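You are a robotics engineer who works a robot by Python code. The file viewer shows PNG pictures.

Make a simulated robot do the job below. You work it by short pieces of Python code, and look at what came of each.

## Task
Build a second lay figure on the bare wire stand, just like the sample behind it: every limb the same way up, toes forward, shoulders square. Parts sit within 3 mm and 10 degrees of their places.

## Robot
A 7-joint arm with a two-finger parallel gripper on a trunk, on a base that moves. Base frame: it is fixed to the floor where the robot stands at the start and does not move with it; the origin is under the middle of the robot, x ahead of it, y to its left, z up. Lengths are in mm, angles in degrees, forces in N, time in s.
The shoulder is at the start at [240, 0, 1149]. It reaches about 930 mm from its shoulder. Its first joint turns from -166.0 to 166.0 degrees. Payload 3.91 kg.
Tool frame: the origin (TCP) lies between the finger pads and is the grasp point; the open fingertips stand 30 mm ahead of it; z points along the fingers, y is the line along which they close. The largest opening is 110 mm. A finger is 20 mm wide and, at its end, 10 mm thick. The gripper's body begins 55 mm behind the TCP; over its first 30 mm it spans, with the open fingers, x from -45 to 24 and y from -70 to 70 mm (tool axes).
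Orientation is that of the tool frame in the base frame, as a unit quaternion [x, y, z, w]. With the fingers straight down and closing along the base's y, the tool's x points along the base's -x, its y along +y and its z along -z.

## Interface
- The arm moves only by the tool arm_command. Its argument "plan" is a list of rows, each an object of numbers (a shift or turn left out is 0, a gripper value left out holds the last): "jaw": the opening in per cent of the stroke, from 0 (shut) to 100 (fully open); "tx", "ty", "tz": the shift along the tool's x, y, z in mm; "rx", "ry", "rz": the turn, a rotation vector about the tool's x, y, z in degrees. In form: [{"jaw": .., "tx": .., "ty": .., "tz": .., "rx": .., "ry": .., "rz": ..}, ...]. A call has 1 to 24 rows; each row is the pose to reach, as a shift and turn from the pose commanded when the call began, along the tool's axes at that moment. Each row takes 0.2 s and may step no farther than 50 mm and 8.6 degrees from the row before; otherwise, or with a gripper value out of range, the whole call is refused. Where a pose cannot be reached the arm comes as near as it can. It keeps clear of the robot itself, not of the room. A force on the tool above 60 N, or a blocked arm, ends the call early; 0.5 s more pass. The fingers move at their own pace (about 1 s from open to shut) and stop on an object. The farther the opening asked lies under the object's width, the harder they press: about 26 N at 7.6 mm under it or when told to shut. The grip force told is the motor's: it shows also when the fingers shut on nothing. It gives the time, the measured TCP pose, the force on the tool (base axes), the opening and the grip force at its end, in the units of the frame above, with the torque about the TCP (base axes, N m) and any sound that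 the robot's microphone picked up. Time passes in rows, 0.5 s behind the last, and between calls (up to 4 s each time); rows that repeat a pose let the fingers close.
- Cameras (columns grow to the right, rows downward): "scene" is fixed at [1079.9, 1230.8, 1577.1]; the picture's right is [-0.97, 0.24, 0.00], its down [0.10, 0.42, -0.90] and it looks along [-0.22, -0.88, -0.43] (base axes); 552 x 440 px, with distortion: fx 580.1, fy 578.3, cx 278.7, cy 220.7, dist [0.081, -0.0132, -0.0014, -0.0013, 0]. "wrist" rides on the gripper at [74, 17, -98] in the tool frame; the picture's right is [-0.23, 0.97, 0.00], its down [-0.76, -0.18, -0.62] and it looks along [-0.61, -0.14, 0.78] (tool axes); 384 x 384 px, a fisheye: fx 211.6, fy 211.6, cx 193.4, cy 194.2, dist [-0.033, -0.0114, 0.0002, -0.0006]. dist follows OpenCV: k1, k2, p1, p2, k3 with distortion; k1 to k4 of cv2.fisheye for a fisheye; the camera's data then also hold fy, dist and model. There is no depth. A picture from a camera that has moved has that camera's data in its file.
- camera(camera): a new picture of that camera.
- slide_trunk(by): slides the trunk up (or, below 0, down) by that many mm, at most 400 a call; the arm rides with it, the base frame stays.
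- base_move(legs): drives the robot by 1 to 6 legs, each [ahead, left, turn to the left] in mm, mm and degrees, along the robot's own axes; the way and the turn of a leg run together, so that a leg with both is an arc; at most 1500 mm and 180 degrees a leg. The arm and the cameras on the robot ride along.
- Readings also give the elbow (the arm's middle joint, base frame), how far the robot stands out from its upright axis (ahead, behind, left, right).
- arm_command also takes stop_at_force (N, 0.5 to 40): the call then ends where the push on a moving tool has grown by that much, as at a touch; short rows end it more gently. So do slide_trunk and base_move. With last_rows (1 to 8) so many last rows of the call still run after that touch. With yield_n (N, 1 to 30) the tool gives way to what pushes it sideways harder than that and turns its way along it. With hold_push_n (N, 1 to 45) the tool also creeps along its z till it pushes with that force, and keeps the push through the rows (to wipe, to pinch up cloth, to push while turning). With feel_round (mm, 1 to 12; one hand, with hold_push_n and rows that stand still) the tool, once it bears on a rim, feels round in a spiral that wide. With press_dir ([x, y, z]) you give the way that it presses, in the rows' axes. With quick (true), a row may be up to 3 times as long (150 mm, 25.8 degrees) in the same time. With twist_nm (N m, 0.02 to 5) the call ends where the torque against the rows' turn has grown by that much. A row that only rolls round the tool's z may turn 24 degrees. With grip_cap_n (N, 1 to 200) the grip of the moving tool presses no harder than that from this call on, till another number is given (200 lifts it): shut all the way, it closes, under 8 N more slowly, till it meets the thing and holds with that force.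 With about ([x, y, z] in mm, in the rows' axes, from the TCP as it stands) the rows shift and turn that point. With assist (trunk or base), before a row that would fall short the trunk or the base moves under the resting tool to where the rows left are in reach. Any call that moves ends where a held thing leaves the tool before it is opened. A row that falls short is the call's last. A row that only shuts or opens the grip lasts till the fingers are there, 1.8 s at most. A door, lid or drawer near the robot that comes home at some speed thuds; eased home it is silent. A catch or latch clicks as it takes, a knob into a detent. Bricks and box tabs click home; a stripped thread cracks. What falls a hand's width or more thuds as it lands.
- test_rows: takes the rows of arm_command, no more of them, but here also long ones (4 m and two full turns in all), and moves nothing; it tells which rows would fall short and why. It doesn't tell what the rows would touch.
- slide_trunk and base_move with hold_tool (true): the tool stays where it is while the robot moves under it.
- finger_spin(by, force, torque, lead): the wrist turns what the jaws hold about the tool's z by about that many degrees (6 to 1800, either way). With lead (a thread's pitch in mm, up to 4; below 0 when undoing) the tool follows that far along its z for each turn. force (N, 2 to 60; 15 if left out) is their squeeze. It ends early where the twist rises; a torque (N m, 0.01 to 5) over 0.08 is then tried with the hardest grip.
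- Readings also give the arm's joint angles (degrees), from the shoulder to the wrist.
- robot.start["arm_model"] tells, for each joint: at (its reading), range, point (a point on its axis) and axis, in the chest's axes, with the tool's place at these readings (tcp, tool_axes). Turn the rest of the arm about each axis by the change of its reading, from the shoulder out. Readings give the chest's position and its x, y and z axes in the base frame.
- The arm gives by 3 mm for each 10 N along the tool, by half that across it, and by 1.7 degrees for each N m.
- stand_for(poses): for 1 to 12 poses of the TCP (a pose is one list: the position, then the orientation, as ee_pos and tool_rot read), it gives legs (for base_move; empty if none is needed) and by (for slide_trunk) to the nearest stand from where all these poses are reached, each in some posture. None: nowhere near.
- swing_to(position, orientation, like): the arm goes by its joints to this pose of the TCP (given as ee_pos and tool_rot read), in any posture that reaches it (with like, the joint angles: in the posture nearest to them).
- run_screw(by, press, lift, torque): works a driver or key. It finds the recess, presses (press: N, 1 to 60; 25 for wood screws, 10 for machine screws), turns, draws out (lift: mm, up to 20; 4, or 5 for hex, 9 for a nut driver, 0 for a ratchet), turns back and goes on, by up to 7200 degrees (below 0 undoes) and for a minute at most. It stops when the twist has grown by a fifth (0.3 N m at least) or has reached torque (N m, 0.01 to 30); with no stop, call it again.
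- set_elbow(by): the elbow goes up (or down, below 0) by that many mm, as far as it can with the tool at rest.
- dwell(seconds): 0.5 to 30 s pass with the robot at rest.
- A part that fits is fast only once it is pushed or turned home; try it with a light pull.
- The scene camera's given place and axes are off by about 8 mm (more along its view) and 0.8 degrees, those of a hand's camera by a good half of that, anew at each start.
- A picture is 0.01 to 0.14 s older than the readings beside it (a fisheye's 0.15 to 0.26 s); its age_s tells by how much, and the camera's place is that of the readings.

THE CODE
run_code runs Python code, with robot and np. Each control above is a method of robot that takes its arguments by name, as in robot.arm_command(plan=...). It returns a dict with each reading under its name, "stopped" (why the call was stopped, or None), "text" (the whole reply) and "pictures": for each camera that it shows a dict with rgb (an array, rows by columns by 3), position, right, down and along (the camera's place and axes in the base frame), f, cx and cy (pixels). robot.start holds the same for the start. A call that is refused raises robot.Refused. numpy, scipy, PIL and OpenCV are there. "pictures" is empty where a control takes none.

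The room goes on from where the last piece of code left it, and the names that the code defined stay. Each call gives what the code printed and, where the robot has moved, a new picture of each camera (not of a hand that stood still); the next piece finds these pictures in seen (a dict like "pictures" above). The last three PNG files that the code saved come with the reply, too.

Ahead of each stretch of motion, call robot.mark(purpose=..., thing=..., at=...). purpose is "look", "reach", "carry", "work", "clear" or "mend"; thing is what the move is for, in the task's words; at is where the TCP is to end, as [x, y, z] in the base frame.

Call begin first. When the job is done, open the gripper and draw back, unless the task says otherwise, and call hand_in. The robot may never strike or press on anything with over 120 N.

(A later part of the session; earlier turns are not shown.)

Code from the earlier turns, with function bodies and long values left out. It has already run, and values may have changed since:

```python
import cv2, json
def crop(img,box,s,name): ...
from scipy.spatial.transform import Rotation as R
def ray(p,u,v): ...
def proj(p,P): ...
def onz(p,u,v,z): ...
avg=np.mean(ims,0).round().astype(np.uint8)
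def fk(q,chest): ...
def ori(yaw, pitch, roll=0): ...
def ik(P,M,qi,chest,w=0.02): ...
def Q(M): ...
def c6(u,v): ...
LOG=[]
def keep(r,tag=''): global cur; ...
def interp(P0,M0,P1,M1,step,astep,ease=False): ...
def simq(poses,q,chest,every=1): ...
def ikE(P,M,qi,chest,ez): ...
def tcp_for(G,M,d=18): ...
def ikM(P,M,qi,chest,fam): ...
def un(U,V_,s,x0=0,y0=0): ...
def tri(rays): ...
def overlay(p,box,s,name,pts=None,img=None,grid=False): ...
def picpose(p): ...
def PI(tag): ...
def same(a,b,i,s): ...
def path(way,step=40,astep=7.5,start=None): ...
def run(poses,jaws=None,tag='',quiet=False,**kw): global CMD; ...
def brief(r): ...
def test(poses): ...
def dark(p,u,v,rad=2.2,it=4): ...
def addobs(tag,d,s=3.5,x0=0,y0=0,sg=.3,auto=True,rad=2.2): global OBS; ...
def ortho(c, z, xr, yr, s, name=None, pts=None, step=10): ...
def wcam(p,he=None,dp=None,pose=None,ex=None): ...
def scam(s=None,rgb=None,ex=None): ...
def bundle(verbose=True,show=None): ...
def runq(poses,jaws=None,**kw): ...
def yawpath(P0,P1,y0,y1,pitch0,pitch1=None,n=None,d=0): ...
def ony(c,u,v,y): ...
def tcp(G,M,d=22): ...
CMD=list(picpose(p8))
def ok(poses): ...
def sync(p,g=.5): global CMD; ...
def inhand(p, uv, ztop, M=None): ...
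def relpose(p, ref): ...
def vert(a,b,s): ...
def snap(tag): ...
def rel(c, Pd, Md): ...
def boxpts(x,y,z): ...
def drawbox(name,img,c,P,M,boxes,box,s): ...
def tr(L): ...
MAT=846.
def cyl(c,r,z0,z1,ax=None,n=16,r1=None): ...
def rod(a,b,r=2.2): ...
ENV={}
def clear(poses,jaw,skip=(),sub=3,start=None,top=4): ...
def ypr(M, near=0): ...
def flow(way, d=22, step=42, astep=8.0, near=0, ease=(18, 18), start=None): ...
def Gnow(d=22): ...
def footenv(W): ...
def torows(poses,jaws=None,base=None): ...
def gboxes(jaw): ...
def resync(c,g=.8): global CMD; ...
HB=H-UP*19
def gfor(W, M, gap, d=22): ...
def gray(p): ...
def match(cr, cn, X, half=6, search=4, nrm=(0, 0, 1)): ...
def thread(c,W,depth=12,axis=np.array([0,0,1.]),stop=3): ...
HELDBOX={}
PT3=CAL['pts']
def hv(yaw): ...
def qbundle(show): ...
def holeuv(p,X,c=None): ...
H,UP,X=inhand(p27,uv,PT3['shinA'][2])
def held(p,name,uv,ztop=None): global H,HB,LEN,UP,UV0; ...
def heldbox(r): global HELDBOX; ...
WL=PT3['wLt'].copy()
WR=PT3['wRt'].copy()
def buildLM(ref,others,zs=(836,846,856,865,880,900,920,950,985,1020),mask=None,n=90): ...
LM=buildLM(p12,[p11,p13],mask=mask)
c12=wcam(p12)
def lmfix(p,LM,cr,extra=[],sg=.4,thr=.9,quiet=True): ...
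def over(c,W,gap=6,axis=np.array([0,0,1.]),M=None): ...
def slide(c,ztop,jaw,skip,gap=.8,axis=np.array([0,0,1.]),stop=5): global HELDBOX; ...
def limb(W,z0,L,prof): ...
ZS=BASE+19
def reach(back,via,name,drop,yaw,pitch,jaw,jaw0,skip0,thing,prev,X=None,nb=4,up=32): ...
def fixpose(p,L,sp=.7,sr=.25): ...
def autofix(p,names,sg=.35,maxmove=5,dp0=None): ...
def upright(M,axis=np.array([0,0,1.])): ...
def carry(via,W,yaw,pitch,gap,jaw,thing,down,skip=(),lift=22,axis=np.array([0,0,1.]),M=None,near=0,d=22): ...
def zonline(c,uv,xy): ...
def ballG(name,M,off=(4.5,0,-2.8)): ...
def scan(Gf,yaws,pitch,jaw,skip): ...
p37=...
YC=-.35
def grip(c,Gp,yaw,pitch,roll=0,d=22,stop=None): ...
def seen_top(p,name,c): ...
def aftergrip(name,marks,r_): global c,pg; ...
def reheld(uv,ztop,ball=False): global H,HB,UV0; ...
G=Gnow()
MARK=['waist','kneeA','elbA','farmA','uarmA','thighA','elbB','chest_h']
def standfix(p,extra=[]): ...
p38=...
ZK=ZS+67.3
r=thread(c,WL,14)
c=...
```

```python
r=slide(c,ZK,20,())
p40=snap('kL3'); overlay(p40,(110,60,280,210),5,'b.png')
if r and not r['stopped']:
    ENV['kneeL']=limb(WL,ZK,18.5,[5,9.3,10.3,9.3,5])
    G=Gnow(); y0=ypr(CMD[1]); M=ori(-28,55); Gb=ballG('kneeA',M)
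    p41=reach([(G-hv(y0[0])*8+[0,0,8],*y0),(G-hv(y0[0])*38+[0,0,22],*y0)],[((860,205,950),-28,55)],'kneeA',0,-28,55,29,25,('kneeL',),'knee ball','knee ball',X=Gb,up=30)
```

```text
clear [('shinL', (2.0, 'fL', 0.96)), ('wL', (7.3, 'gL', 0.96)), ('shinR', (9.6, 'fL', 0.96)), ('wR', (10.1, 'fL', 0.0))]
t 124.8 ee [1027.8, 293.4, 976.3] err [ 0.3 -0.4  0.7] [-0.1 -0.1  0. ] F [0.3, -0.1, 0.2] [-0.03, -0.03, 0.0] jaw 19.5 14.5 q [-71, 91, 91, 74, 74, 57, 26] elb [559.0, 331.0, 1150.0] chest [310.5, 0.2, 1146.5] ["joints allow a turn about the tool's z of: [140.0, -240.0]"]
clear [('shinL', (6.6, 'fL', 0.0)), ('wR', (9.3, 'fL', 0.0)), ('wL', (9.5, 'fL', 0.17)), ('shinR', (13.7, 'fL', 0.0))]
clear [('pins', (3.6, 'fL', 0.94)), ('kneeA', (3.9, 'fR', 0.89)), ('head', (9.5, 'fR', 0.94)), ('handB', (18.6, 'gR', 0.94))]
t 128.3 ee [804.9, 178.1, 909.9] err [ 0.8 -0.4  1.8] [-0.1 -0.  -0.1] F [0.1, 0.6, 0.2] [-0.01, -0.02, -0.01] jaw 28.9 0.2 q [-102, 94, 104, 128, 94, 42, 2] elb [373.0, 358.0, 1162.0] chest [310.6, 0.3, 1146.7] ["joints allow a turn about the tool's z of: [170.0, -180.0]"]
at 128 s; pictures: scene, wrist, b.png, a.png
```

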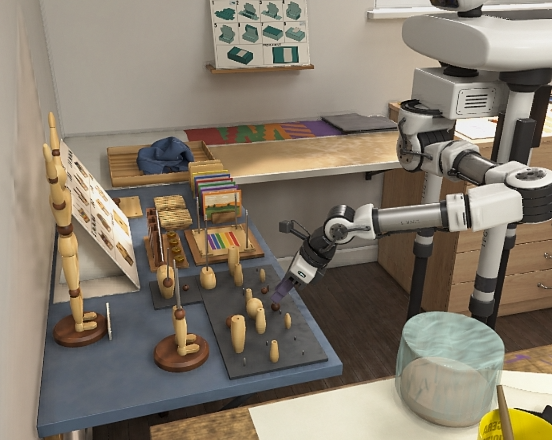

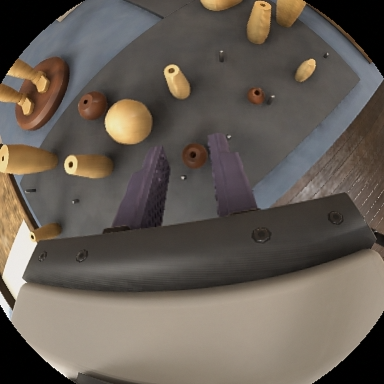

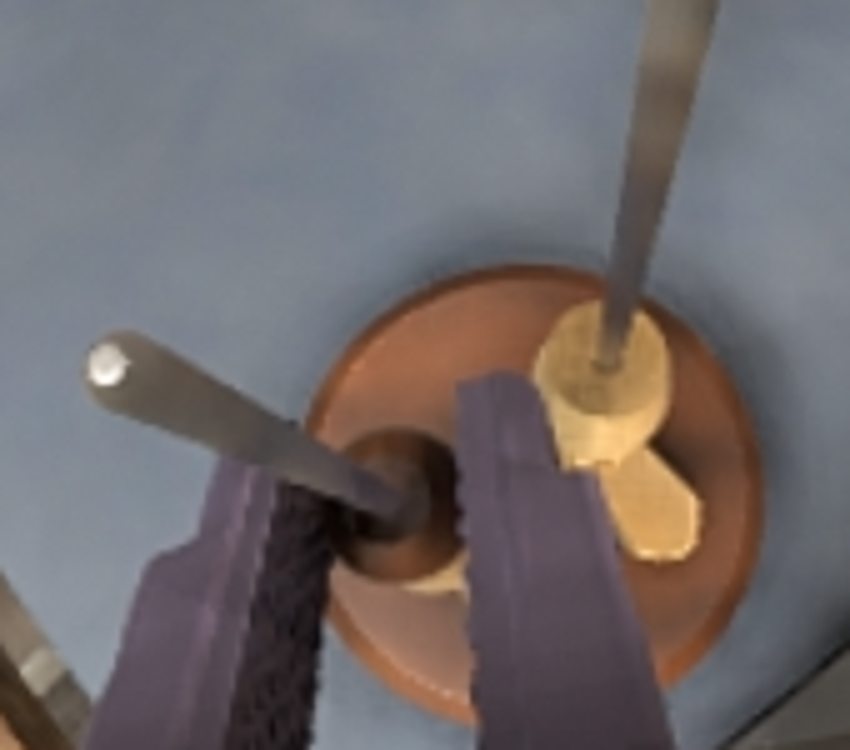

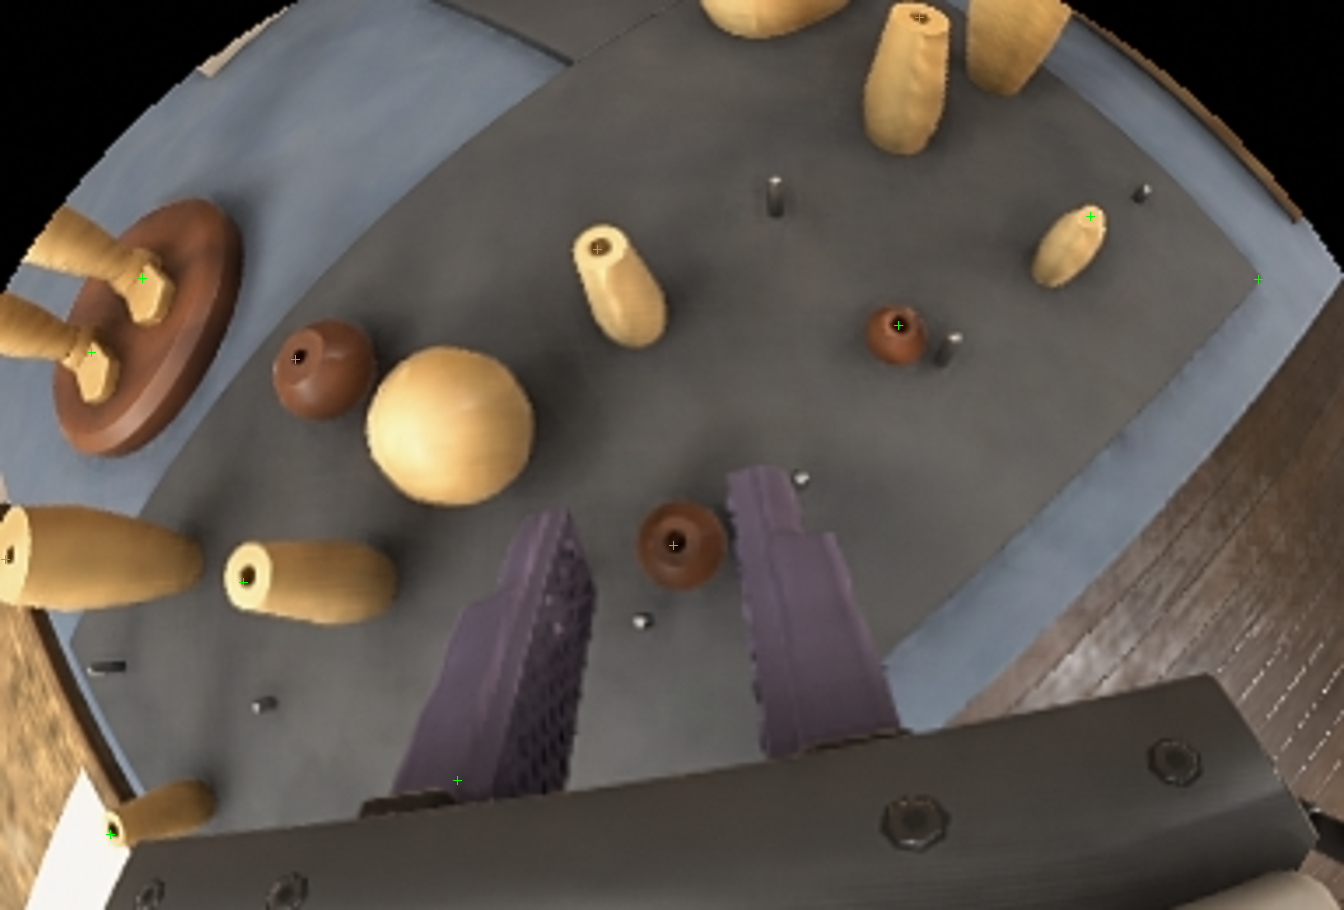

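```python
c=autofix(p41,['farmA','waist','uarmB','elbA','kneeA','uarmA']); seen_top(p41,'kneeA',c)
grip(c,ballG('kneeA',ori(-28,55))+[0,0,.4],-28,55,stop=5)
aftergrip('kneeA',['farmA','waist','uarmB','elbA'],10)
```

```text
skip uarmA
dp [-0.55  0.83  0.71 -0.01 -0.05  0.1 ] res [[0.35, 0.11], [0.08, 0.1], [-0.17, 0.31], [0.15, -0.11], [-0.4, -0.32]]
kneeA seen [-0.41 -0.08  0.  ]
t 131.2 ee [809.3, 174.0, 878.7] err [-0.5 -0.7  2.5] [-0.1 -0.4 -0.2] F [1.3, -0.4, 2.7] [-0.07, 0.0, -0.03] jaw 19.6 14.8 q [-100, 91, 108, 126, 99, 40, 1] elb [381.0, 364.0, 1145.0] chest [310.4, 0.2, 1146.7] ['mean force: [-0.36, -0.74, 2.75]', "joints allow a turn about the tool's z of: [170.0, -180.0]"]
dp [ 0.03 -0.06 -1.09 -0.07 -0.    0.24] res [[0.07, -0.07], [0.14, -0.04], [0.03, 0.2], [-0.19, -0.1]]
top moved [-0.13 -1.25  0.  ]
top [ 1.62 -0.28 16.99] bottom [-9.25 -1.06 31.83] len 18.4
resync [ 0.23 -1.32  1.15] [-0.24 -0.29 -0.01]
lowest corner [817.4 169.5 848.2]
at 131 s; pictures: scene, wrist, a.png
```

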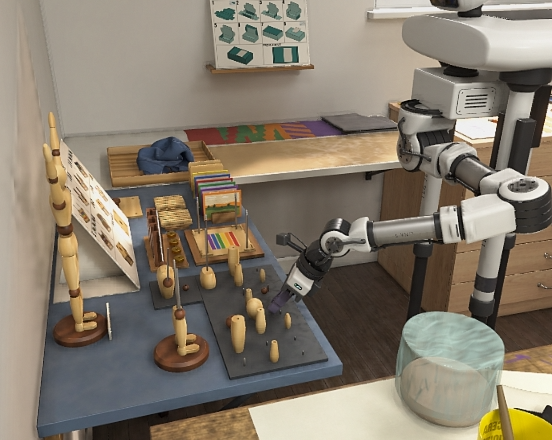

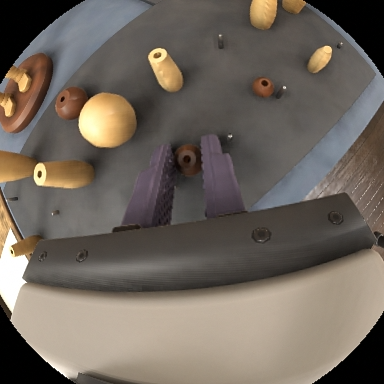

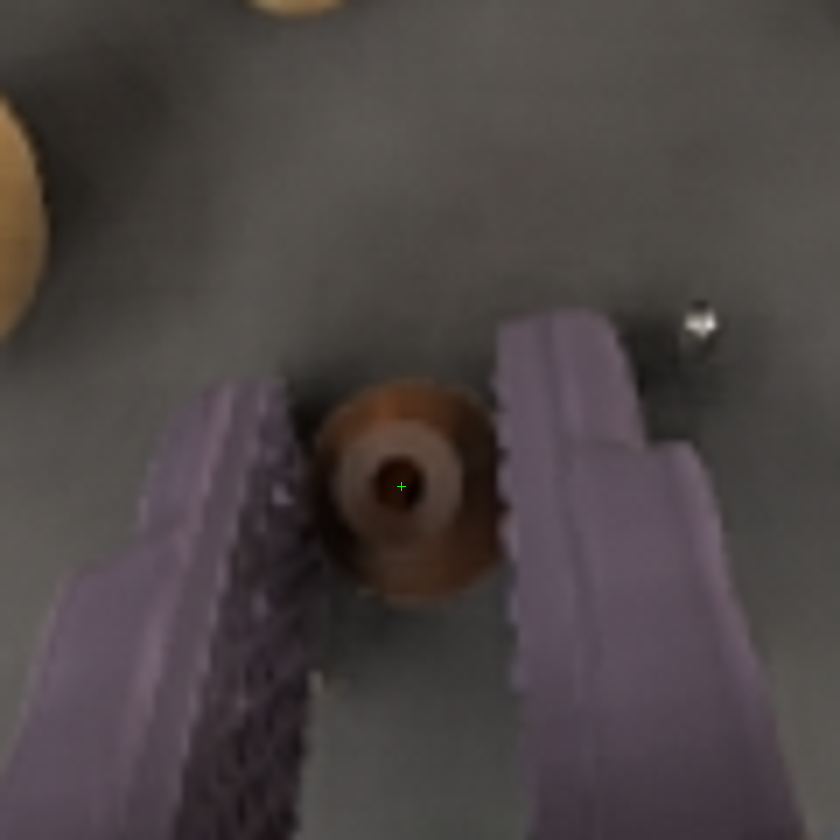

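```python
reheld(un(400,484,7,130,90),MAT+LEN,True); heldbox(10); G=Gnow()
for yw in (3,15,25):
    M=ori(yw,55); Pt=np.r_[WR[:2],ZK+1]-M@HB; hb=HELDBOX; HELDBOX={}; clear([(Pt,M)],25,start=(Pt+[0,0,100],M)); HELDBOX=hb
if carry([(G+[10,5,85],-22,55),((965,228,1062),5,55)],WR,15,55,7,20,'knee ball',110,skip=('pins',)):
    p42=snap('kR1'); c=standfix(p42)
    overlay(p42,(110,105,230,205),8,'b.png',list(proj(c,[WL,WR]))+[UV0])
```

```text
[ 1.8  -0.37 17.12] [-8.81 -0.34 32.15]
clear [('wL', (3.2, 'gR', 0.67)), ('kneeL', (3.2, 'fR', 0.67)), ('shinR', (4.0, 'fR', 0.67)), ('shinL', (5.0, 'fR', 0.67))]
clear [('kneeL', (2.7, 'fR', 0.67)), ('shinR', (3.8, 'fR', 0.67)), ('wL', (5.6, 'gR', 0.33)), ('shinL', (6.7, 'fR', 0.67))]
clear [('kneeL', (1.7, 'fR', 0.67)), ('shinR', (4.0, 'fR', 0.67)), ('shinL', (8.2, 'fR', 0.67)), ('wL', (8.9, 'fR', 0.33))]
clear [('wR', (1.5, 'held0', 0.97)), ('head', (12.8, 'fR', 0.17)), ('wL', (17.6, 'fR', 0.97)), ('handB', (24.3, 'gR', 0.0))]
t 134.3 ee [1028.4, 250.4, 1085.2] err [0.2 0.4 0.1] [-0.   0.2  0.2] F [0.2, -0.6, 0.2] [-0.05, 0.04, 0.02] jaw 19.6 14.7 q [-69, 107, 92, 90, 95, 61, -41] elb [564.0, 308.0, 1253.0] chest [310.9, 0.1, 1147.8] ["joints allow a turn about the tool's z of: [210.0, -130.0]"]
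lm 13 rms 0.3 dp [-0.43  0.12 -1.78  0.12  0.   -0.33] vs cmd [ 0.23  0.65 -1.7 ]
at 134 s; pictures: scene, wrist, b.png
```

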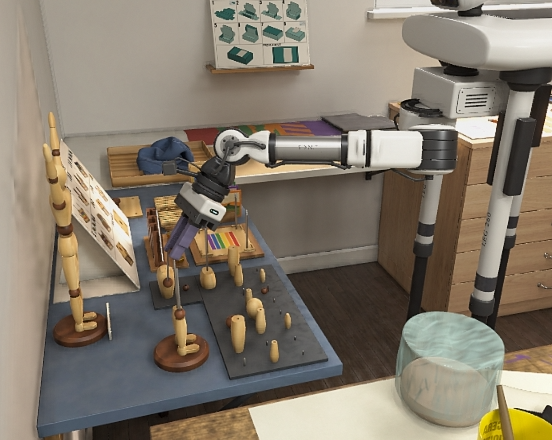

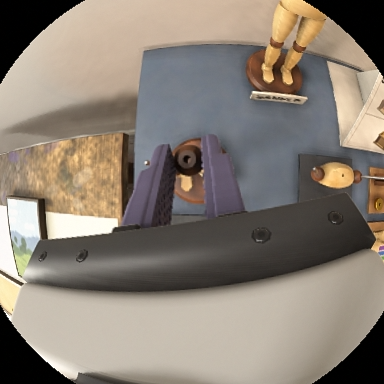

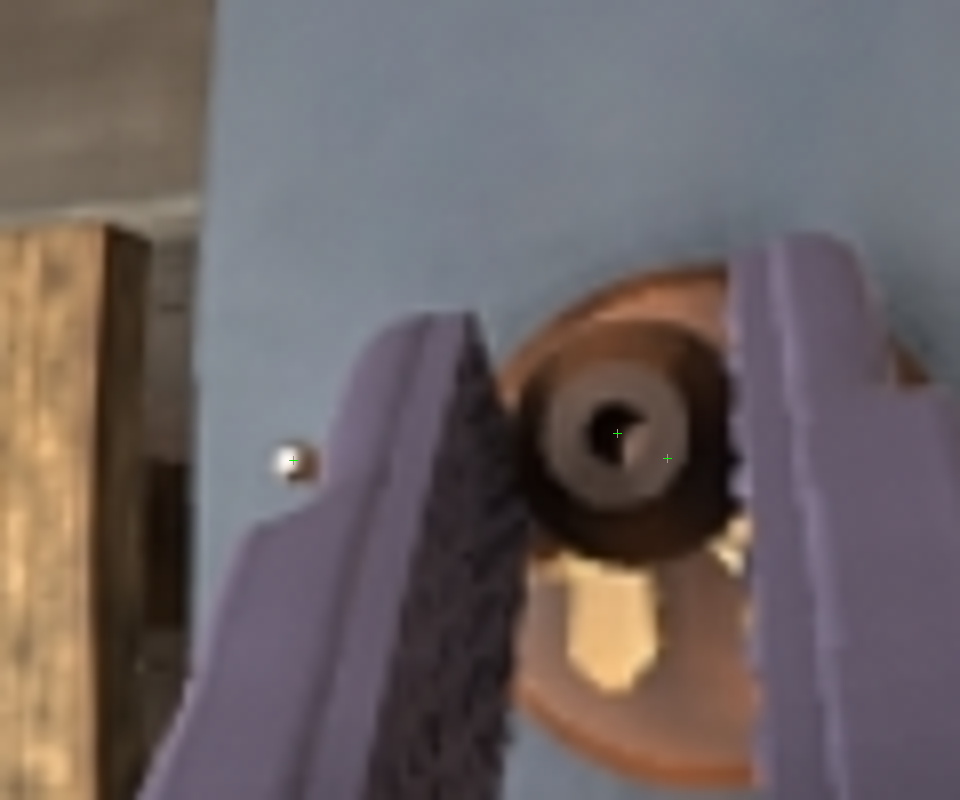

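```python
c=standfix(p42,[(WL,un(290,461,8,110,105),.3)])
r=thread(c,WR,14)
if not r['stopped']:
    p43=snap('kR2'); c=standfix(p43); overlay(p43,(110,105,230,205),8,'b.png',list(proj(c,[WL,WR]))+[UV0]); print(c['P']+c['M']@HB)
    r=slide(c,ZK,20,())
    if r and not r['stopped']:
        p44=snap('kR3'); overlay(p44,(90,60,260,210),5,'c.png')
        ENV['kneeR']=limb(WR,ZK,18.5,[5,9.3,10.3,9.3,5])
        G=Gnow(); y0=ypr(CMD[1])
        p45=reach([(G-hv(y0[0])*8+[0,0,8],*y0),(G-hv(y0[0])*38+[0,0,20],*y0)],[((900,120,985),8,55)],'thighA',16,5,55,40,24,('kneeR',),'thigh','knee ball')
```

```text
lm 14 rms 0.29 dp [-0.37 -0.14 -1.94  0.15 -0.   -0.31] vs cmd [ 0.28  0.39 -1.86]
lateral [-0.19 -0.43  0.  ] gap 5.1
t 136.4 ee [1027.1, 250.3, 1066.2] err [-0.9  0.7  0.2] [0.1 0.2 0.4] F [0.4, 0.0, 0.5] [-0.02, 0.04, 0.0] jaw 19.6 14.5 q [-69, 106, 93, 90, 97, 59, -42] elb [566.0, 312.0, 1244.0] chest [311.0, 0.0, 1147.8] ["joints allow a turn about the tool's z of: [210.0, -130.0]"]
lm 18 rms 0.34 dp [-0.42  0.46  0.64 -0.04 -0.09 -0.01] vs cmd [-0.17  1.15  0.44]
[1038.58710961  254.11489996 1035.06597384]
clear [('shinR', (2.3, 'fR', 0.96)), ('kneeL', (5.5, 'fR', 0.96)), ('wR', (7.1, 'fR', 0.96)), ('wL', (8.1, 'gR', 0.81))]
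t 140.6 ee [1028.4, 251.5, 975.5] err [ 0.4  1.9 -0.3] [-0.   0.2  0.2] F [-1.5, -1.5, 1.0] [-0.04, 0.03, 0.0] jaw 19.6 15.0 q [-69, 99, 100, 92, 106, 54, -47] elb [573.0, 320.0, 1203.0] chest [310.9, -0.2, 1147.8] ["joints allow a turn about the tool's z of: [220.0, -160.0]"]
clear [('kneeL', (4.7, 'fR', 0.0)), ('shinR', (6.5, 'fR', 0.0)), ('wR', (9.1, 'fR', 0.0)), ('wL', (10.0, 'gR', 0.0))]
clear [('thighA', (4.1, 'fR', 0.95)), ('uarmA', (9.5, 'fR', 0.95)), ('pelvis', (43.7, 'fR', 0.95)), ('handA', (48.2, 'gR', 0.95))]
t 143.8 ee [863.5, -9.3, 956.9] err [-0.1  0.9  0. ] [-0.2  0.  -0. ] F [0.0, -1.0, -1.1] [-0.03, 0.0, 0.02] jaw 39.7 0.1 q [-63, 103, 99, 136, 124, 69, -88] elb [603.0, 295.0, 1221.0] chest [310.6, 0.5, 1146.4] ["joints allow a turn about the tool's z of: [270.0, -130.0]"]
at 144 s; pictures: scene, wrist, b.png, c.png, a.png
```

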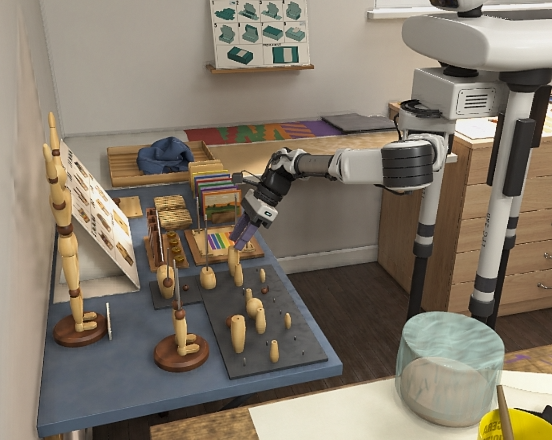

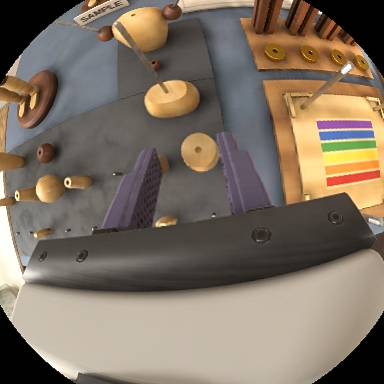

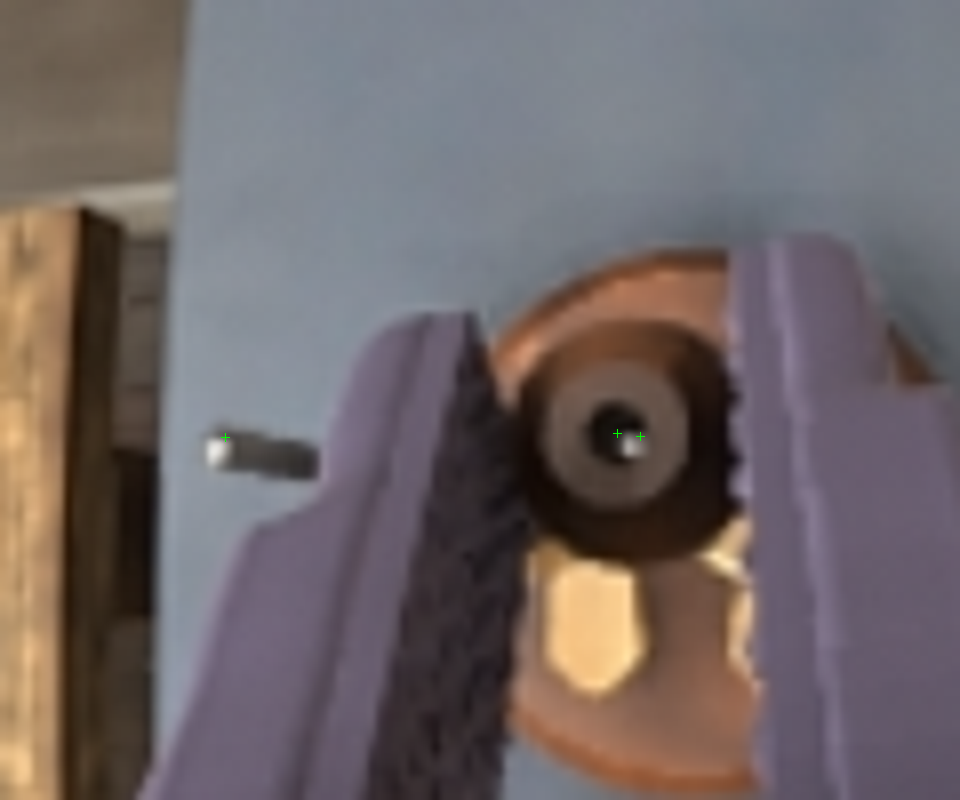

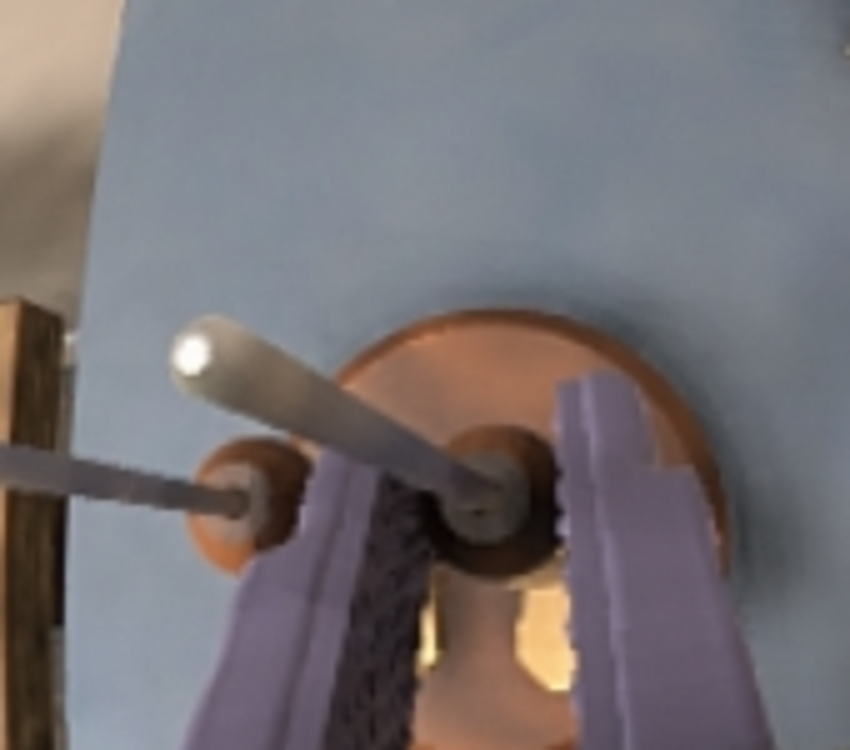

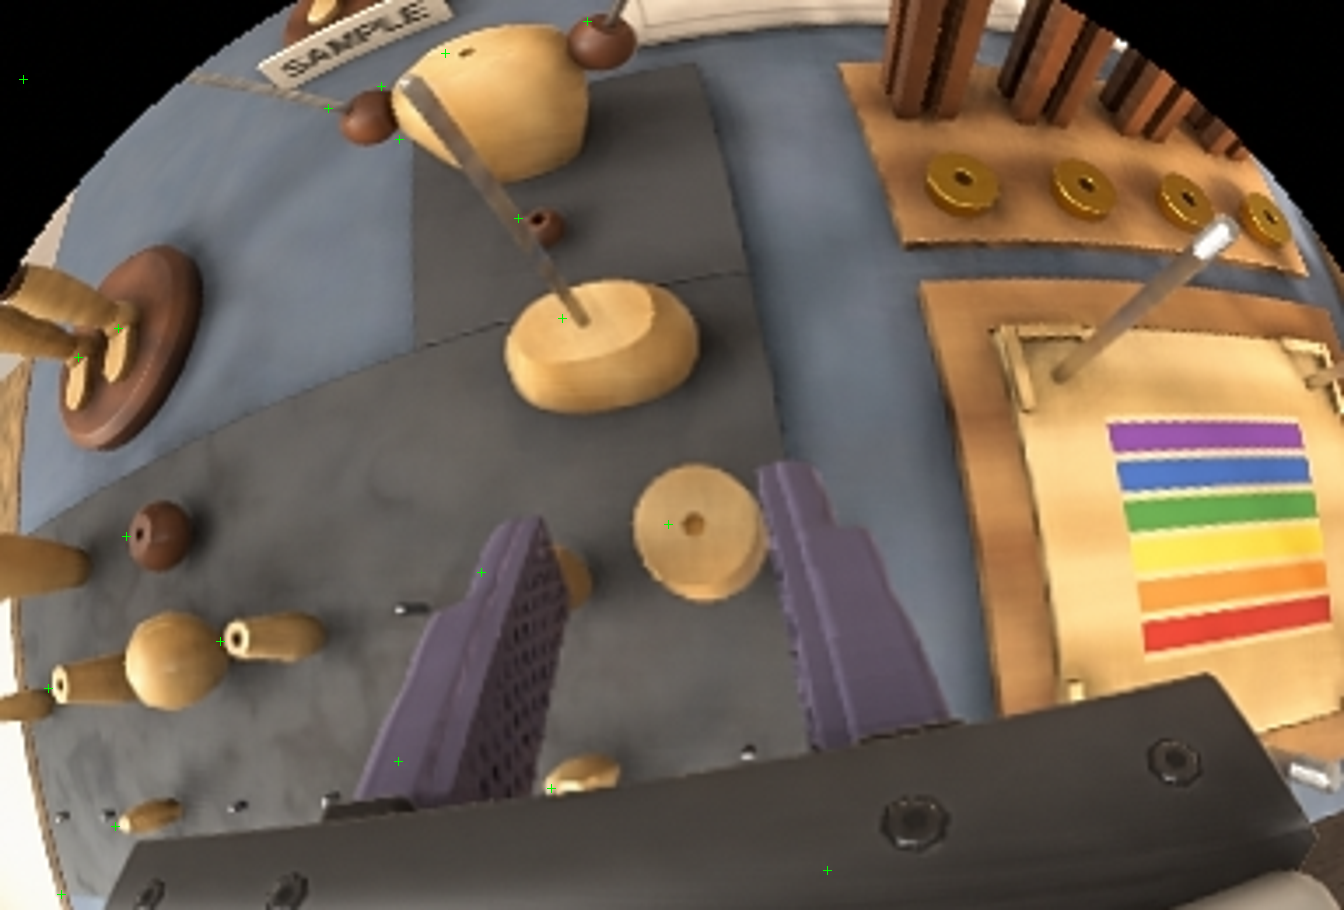

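```python
pa=p45; p45=snap('prethighA2'); print(np.abs(pa['rgb'].astype(float)-p45['rgb']).mean(),pa['position'],p45['position'])
L=[(PT3[k],dark(p45,*un(*uv,3.5),rd),.35) for k,uv,rd in [('thighA',(693,523),4.2),('waist',(139,535),2),('uarmB',(60,685),2),('farmA',(236,638),2.3),('elbB',(538,220),2),('chest_h',(465,52),2)]]+[(PT3['spine_b'],un(584,323,3.5),.6),(PT3['spine_t'],un(405,86,3.5),1.)]
c=fixpose(p45,L,sp=3,sr=.5); print('vs cmd',c['P']-CMD[0],np.degrees(R.from_matrix(c['M']@CMD[1].T).as_rotvec()))
print('fk',fk(np.array(cur['joint angles']),np.array(cur['chest position']))[0],cur['robot x, y, heading'],cur['chest axes'])
sN=robot.camera(camera='scene')['pictures']['scene']
d_=np.abs(sN['rgb'].astype(int)-avg.astype(int)).clip(0,60)*4; crop(d_.astype(np.uint8),(130,220,350,400),4.5,'b.png')
overlay(p45,(0,0,384,260),3.5,'a.png',proj(c,list(PT3.values())+LM))
```

```text
3.8507373951099537 [ 870.9  -25.4 1078.8] [ 870.9  -25.4 1078.8]
dp [-0.04  4.12  1.04  0.56 -0.36  0.22] res [[0.07, 0.41], [0.31, 0.01], [0.0, -0.11], [-0.13, -0.09], [-0.16, 0.04], [-0.29, 0.28], [-0.41, -1.39], [1.38, -1.06]]
vs cmd [0.83310117 4.97022037 0.44735697] [ 0.35348319 -0.34879508  0.21345469]
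fk [864.18582253  -9.25688117 956.57427567] [171.4, -1.3, -0.1] [[1.0, 0.0001, -0.0001], [-0.0001, 1.0, 0.0001], [0.0001, -0.0001, 1.0]]
at 144 s; pictures: b.png, a.png
```

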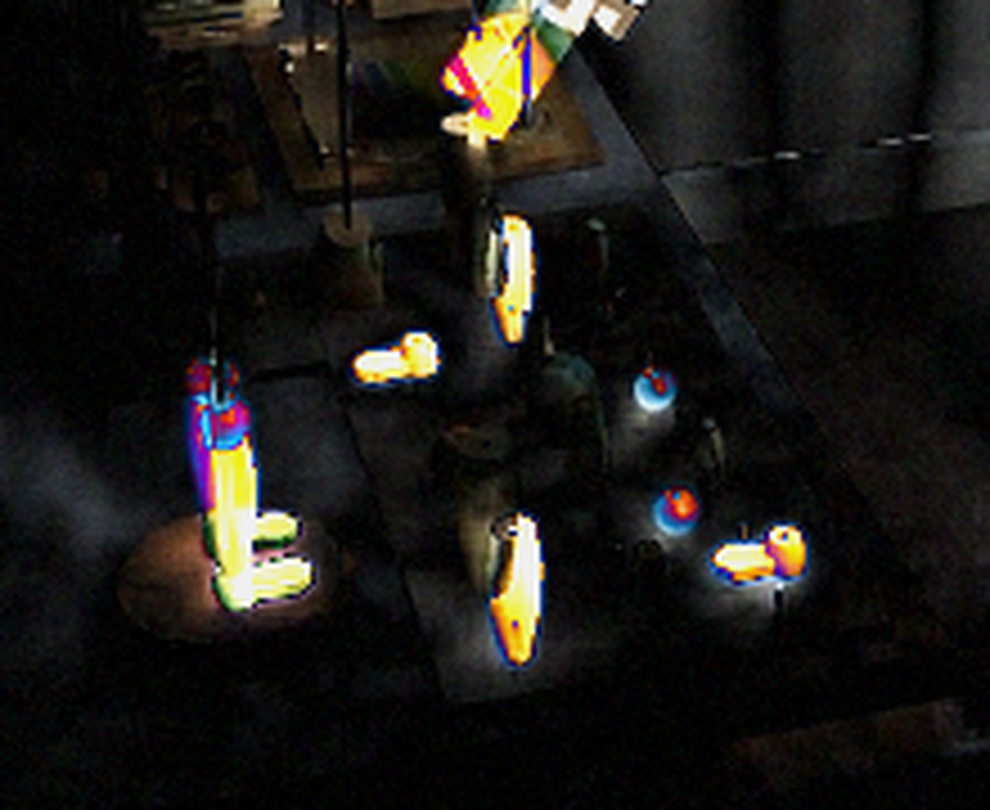

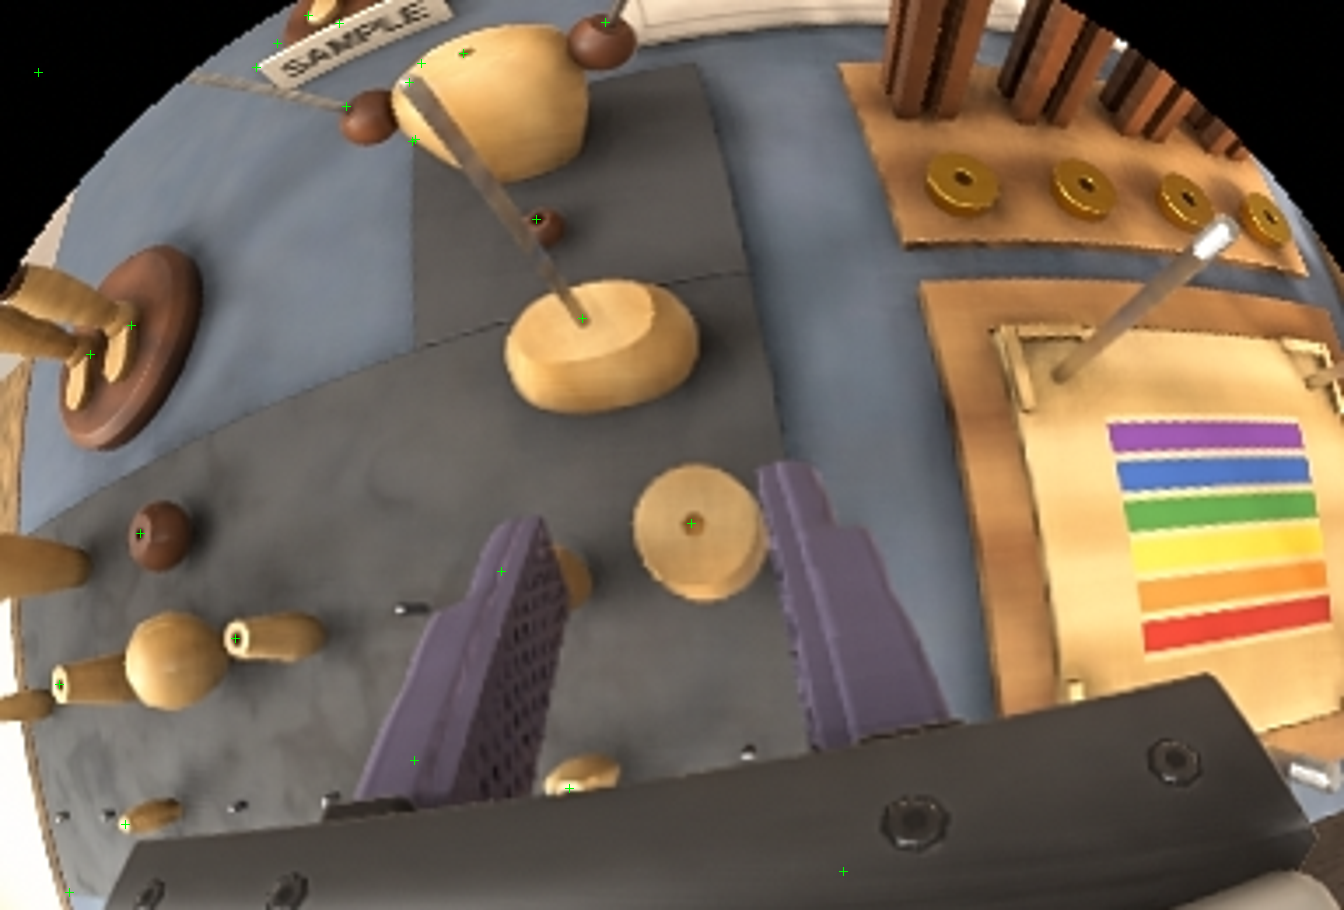

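```python
print(p45['age_s'])
def settle(): keep(robot.dwell(seconds=.5),'dwell')
settle(); p46=snap('prethighA3'); print(p46['age_s'])
c=autofix(p46,['thighA','waist','uarmB','farmA','elbB','chest_h'],maxmove=8); print('vs cmd',c['P']-CMD[0],np.degrees(R.from_matrix(c['M']@CMD[1].T).as_rotvec()))
overlay(p46,(0,0,384,260),3.5,'a.png',proj(wcam(p46,dp=np.zeros(6)),list(PT3.values())+LM))
```

```text
0.172
0.181
dp [-0.62 -0.98 -0.57  0.46  0.03 -0.18] res [[0.43, 0.32], [1.02, 0.1], [-2.02, -0.46], [0.82, -0.3], [-0.11, -0.22], [-0.69, 0.53]]
dp [-0.7  -0.76 -0.97  0.06 -0.2  -0.03] res [[0.42, 0.31], [0.11, -0.18], [-0.11, -0.43], [-0.21, -0.17], [-0.34, 0.36]]
vs cmd [ 0.09530344  0.35408157 -0.96945307] [-0.22262803 -0.12664523 -0.00640307]
at 144 s; pictures: scene, wrist, a.png
```

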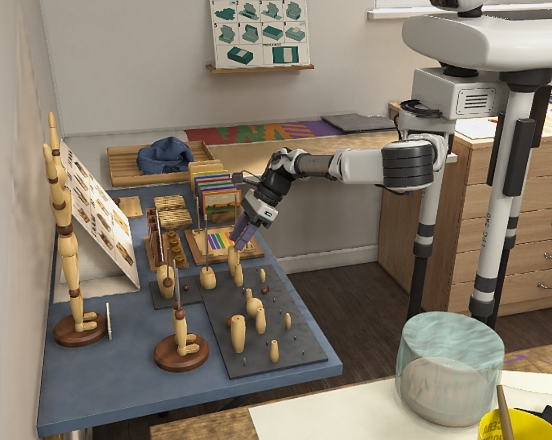

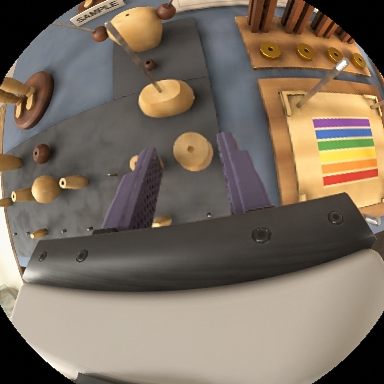

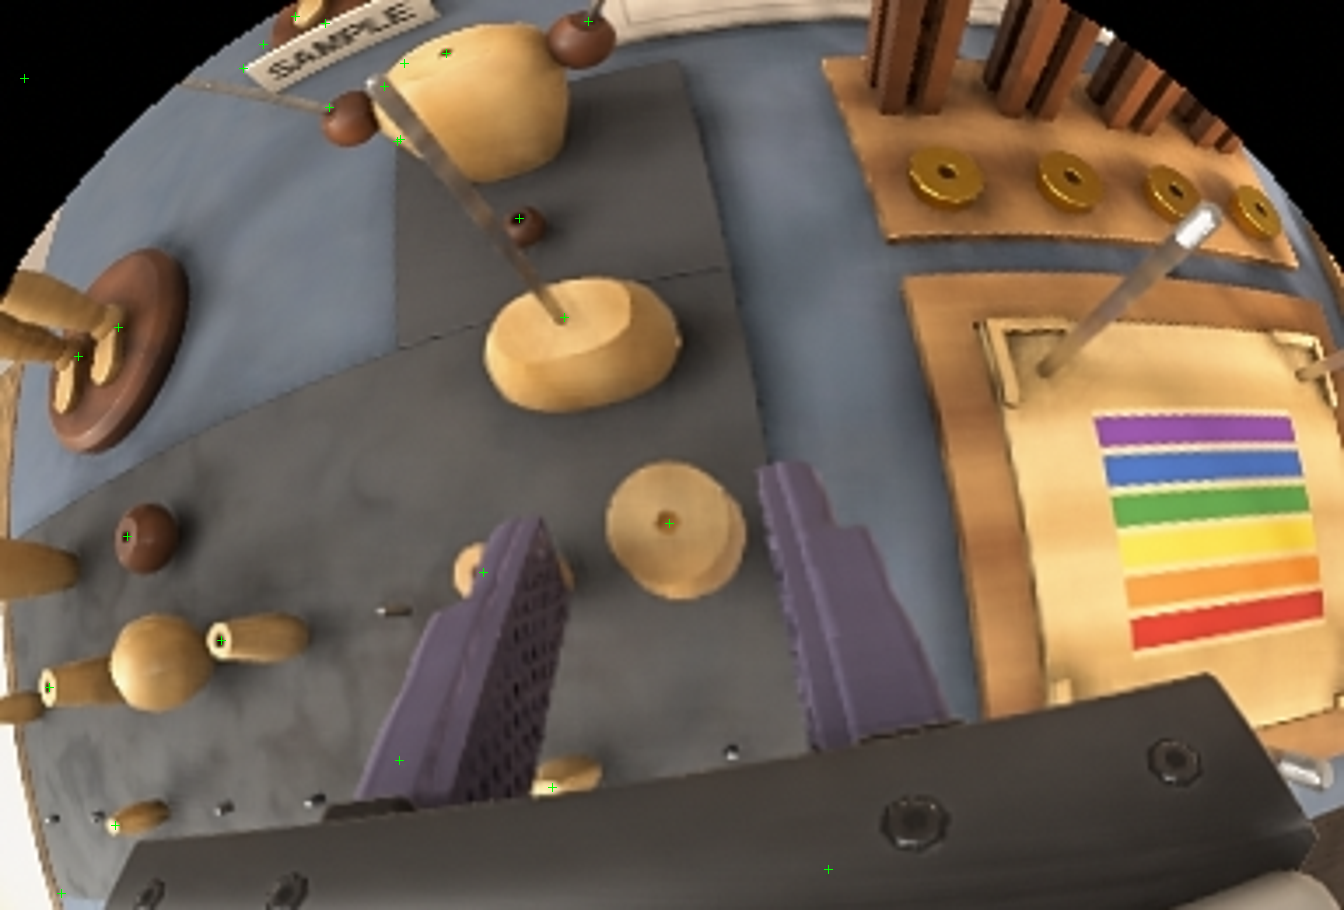

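```python
_snap2=snap
def snap(tag,wait=True):
    if wait and LOG[-1][0] not in('dwell','still'): settle()
    return _snap2(tag)
_grip=grip
def grip(*a,**k):
    r=_grip(*a,**k)
    if not r['stopped']: LOG[-1]=('still',LOG[-1][1])
    return r
seen_top(p46,'thighA',c)
grip(c,PT3['thighA']-[0,0,16],5,55)
aftergrip('thighA',['waist','farmA','elbB','uarmA'],15)
overlay(pg,(0,0,384,260),3.5,'b.png',proj(c,list(PT3.values())))
```

```text
thighA seen [0.26 0.29 0.  ]
t 146.2 ee [872.0, -9.6, 923.6] err [ 0.3  0.3 -2.2] [0.2 0.2 0.2] F [-0.5, -0.7, -0.9] [0.02, -0.01, 0.02] jaw 28.2 16.8 q [-61, 100, 104, 133, 129, 69, -89] elb [614.0, 298.0, 1197.0] chest [310.5, 0.5, 1146.4] ['mean force: [0.12, 0.11, -0.21]', "joints allow a turn about the tool's z of: [280.0, -140.0]"]
dp [-0.08  1.12  0.02 -1.06  0.06  0.04] res [[2.6, -0.15], [-1.74, 0.44], [-0.52, -0.46], [0.29, 0.1]]
dp [-0.27 -0.1   0.19  0.05 -0.01  0.06] res [[-0.05, 0.03], [-0.03, -0.01], [0.05, -0.0]]
top moved [0.52 0.94 0.  ]
top [ 9.34 -1.4   8.1 ] bottom [-34.77  -0.16  71.03] len 76.9
resync [ 1.03  0.24 -1.67] [0.21 0.19 0.13]
lowest corner [880.8  -8.7 895. ]
at 146 s; pictures: scene, wrist, a.png, b.png
```

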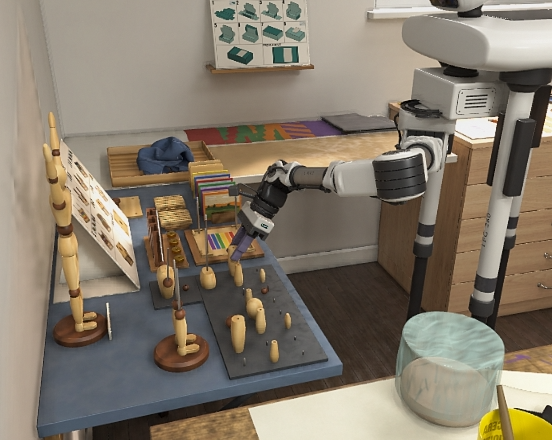

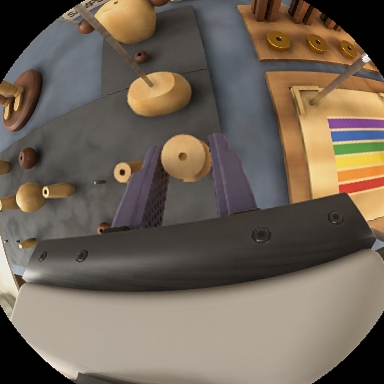

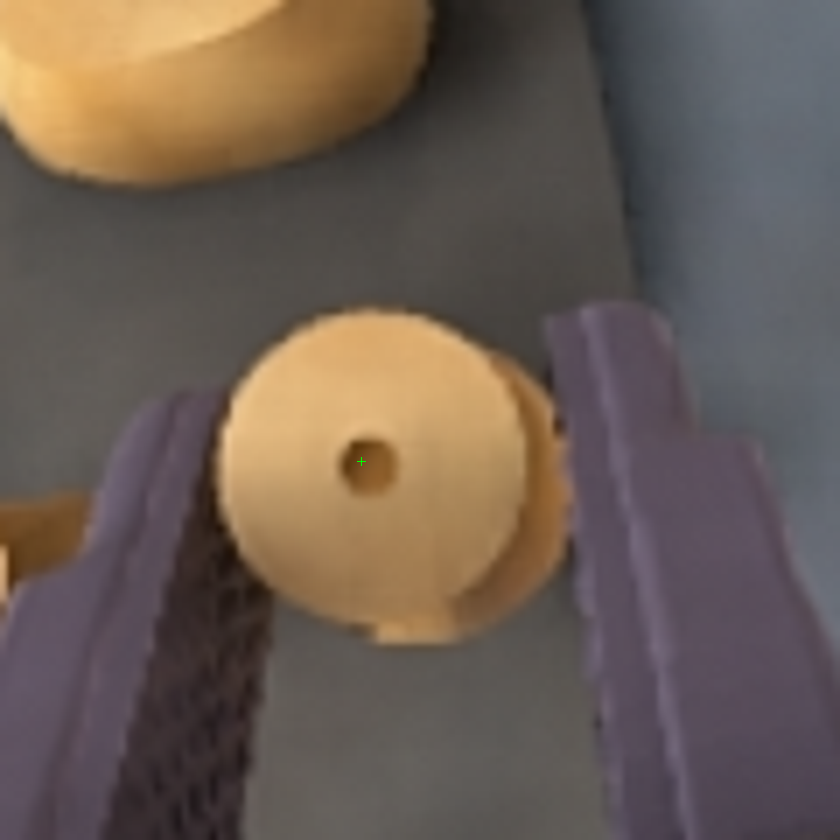

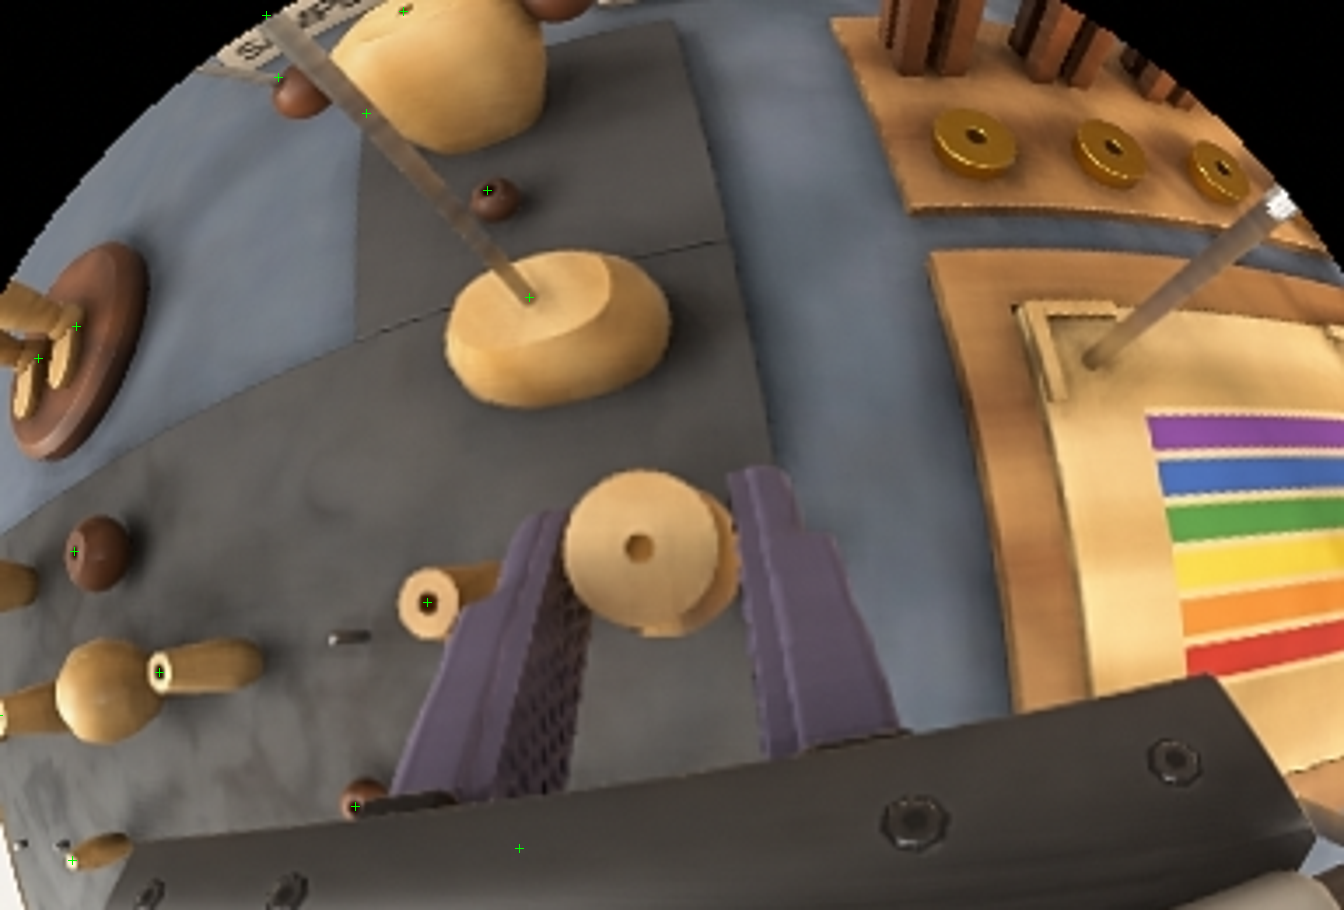

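```python
def rimfit(p,c,X,r=2.15,axis=np.array([0,0,1.]),search=3,sign=1):
    # picture place of a hole's centre, by the brightness step across its projected rim
    e1=np.cross(axis,[0.3,0.9,0.1]); e1/=np.linalg.norm(e1); e2=np.cross(axis,e1); a=np.linspace(0,2*np.pi,32,endpoint=False)[:,None]
    u0=proj(c,X)[0]; ring=proj(c,X+r*(np.cos(a)*e1+np.sin(a)*e2))-u0; nr=ring/np.linalg.norm(ring,axis=1)[:,None]
    g=np.log(p['rgb'].astype(np.float32).sum(2)+25)
    def smp(P): return cv2.remap(g,P[:,:1].astype(np.float32),P[:,1:].astype(np.float32),cv2.INTER_CUBIC).ravel()
    def sc_(d):
        s=sign*(smp(u0+d+ring+.7*nr)-smp(u0+d+ring-.7*nr)); return (np.sign(s)*np.sqrt(np.abs(s))).mean()
    best=np.zeros(2)
    for st,n_ in((.5,int(search*2)),(.125,4)):
        cand=[best+st*np.array([i,j]) for i in range(-n_,n_+1) for j in range(-n_,n_+1)]; best=cand[int(np.argmax([sc_(d) for d in cand]))]
    return tuple(u0+best)
def holeuv(p,X,c=None): return rimfit(p,c or wcam(p),X,search=3.5)
T=np.array([884.4,-8.1,922.9]); uv=holeuv(pg,T); print(uv,un(369,468,7,130,90))
PT3['tmp']=T; held(pg,'tmp',uv); PT3.pop('tmp'); heldbox(15); G=Gnow()
ZT=ZK+18.5
if carry([(G+[-2,14,100],5,55),((955,185,1108),10,55)],WR,12,55,8,28,'thigh',92,lift=30):
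    p47=snap('tR1'); c=standfix(p47); uv=rimfit(p47,c,c['P']+c['M']@H); print('hole shift',np.array(uv)-UV0)
    overlay(p47,(110,105,230,205),8,'b.png',list(proj(c,[WL,WR]))+[uv])
    s_=robot.camera(camera='scene')['pictures']['scene']; overlay(s_,(150,205,210,285),11,'c.png',proj(scam(),[c['P']+c['M']@H,c['P']+c['M']@HB,WL,WR]))
```

```text
(np.float64(182.10498658623968), np.float64(155.96236206580735)) (182.28571428571428, 156.42857142857144)
top [ 9.09 -0.93  7.86] bottom [-3.484e+01 -5.000e-02  7.098e+01] len 76.9
clear [('wR', (0.2, 'held0', 0.97)), ('uarmA', (15.7, 'fR', 0.0)), ('wL', (21.3, 'held0', 0.97)), ('pelvis', (33.1, 'held1', 0.0))]
t 149.3 ee [1026.6, 250.8, 1134.4] err [-0.9  0.8  1.5] [-0.2  0.2 -0.1] F [-0.9, 0.2, -0.3] [0.0, 0.05, 0.0] jaw 28.4 16.5 q [-69, 104, 82, 86, 95, 69, -33] elb [568.0, 311.0, 1238.0] chest [310.0, -0.6, 1147.7] ["joints allow a turn about the tool's z of: [200.0, -140.0]"]
lm 11 rms 0.52 dp [ 0.16  0.79 -0.74 -0.07 -0.06 -0.06] vs cmd [-0.42  1.7   0.26]
hole shift [0.125 0.125]
at 150 s; pictures: scene, wrist, b.png, c.png
```

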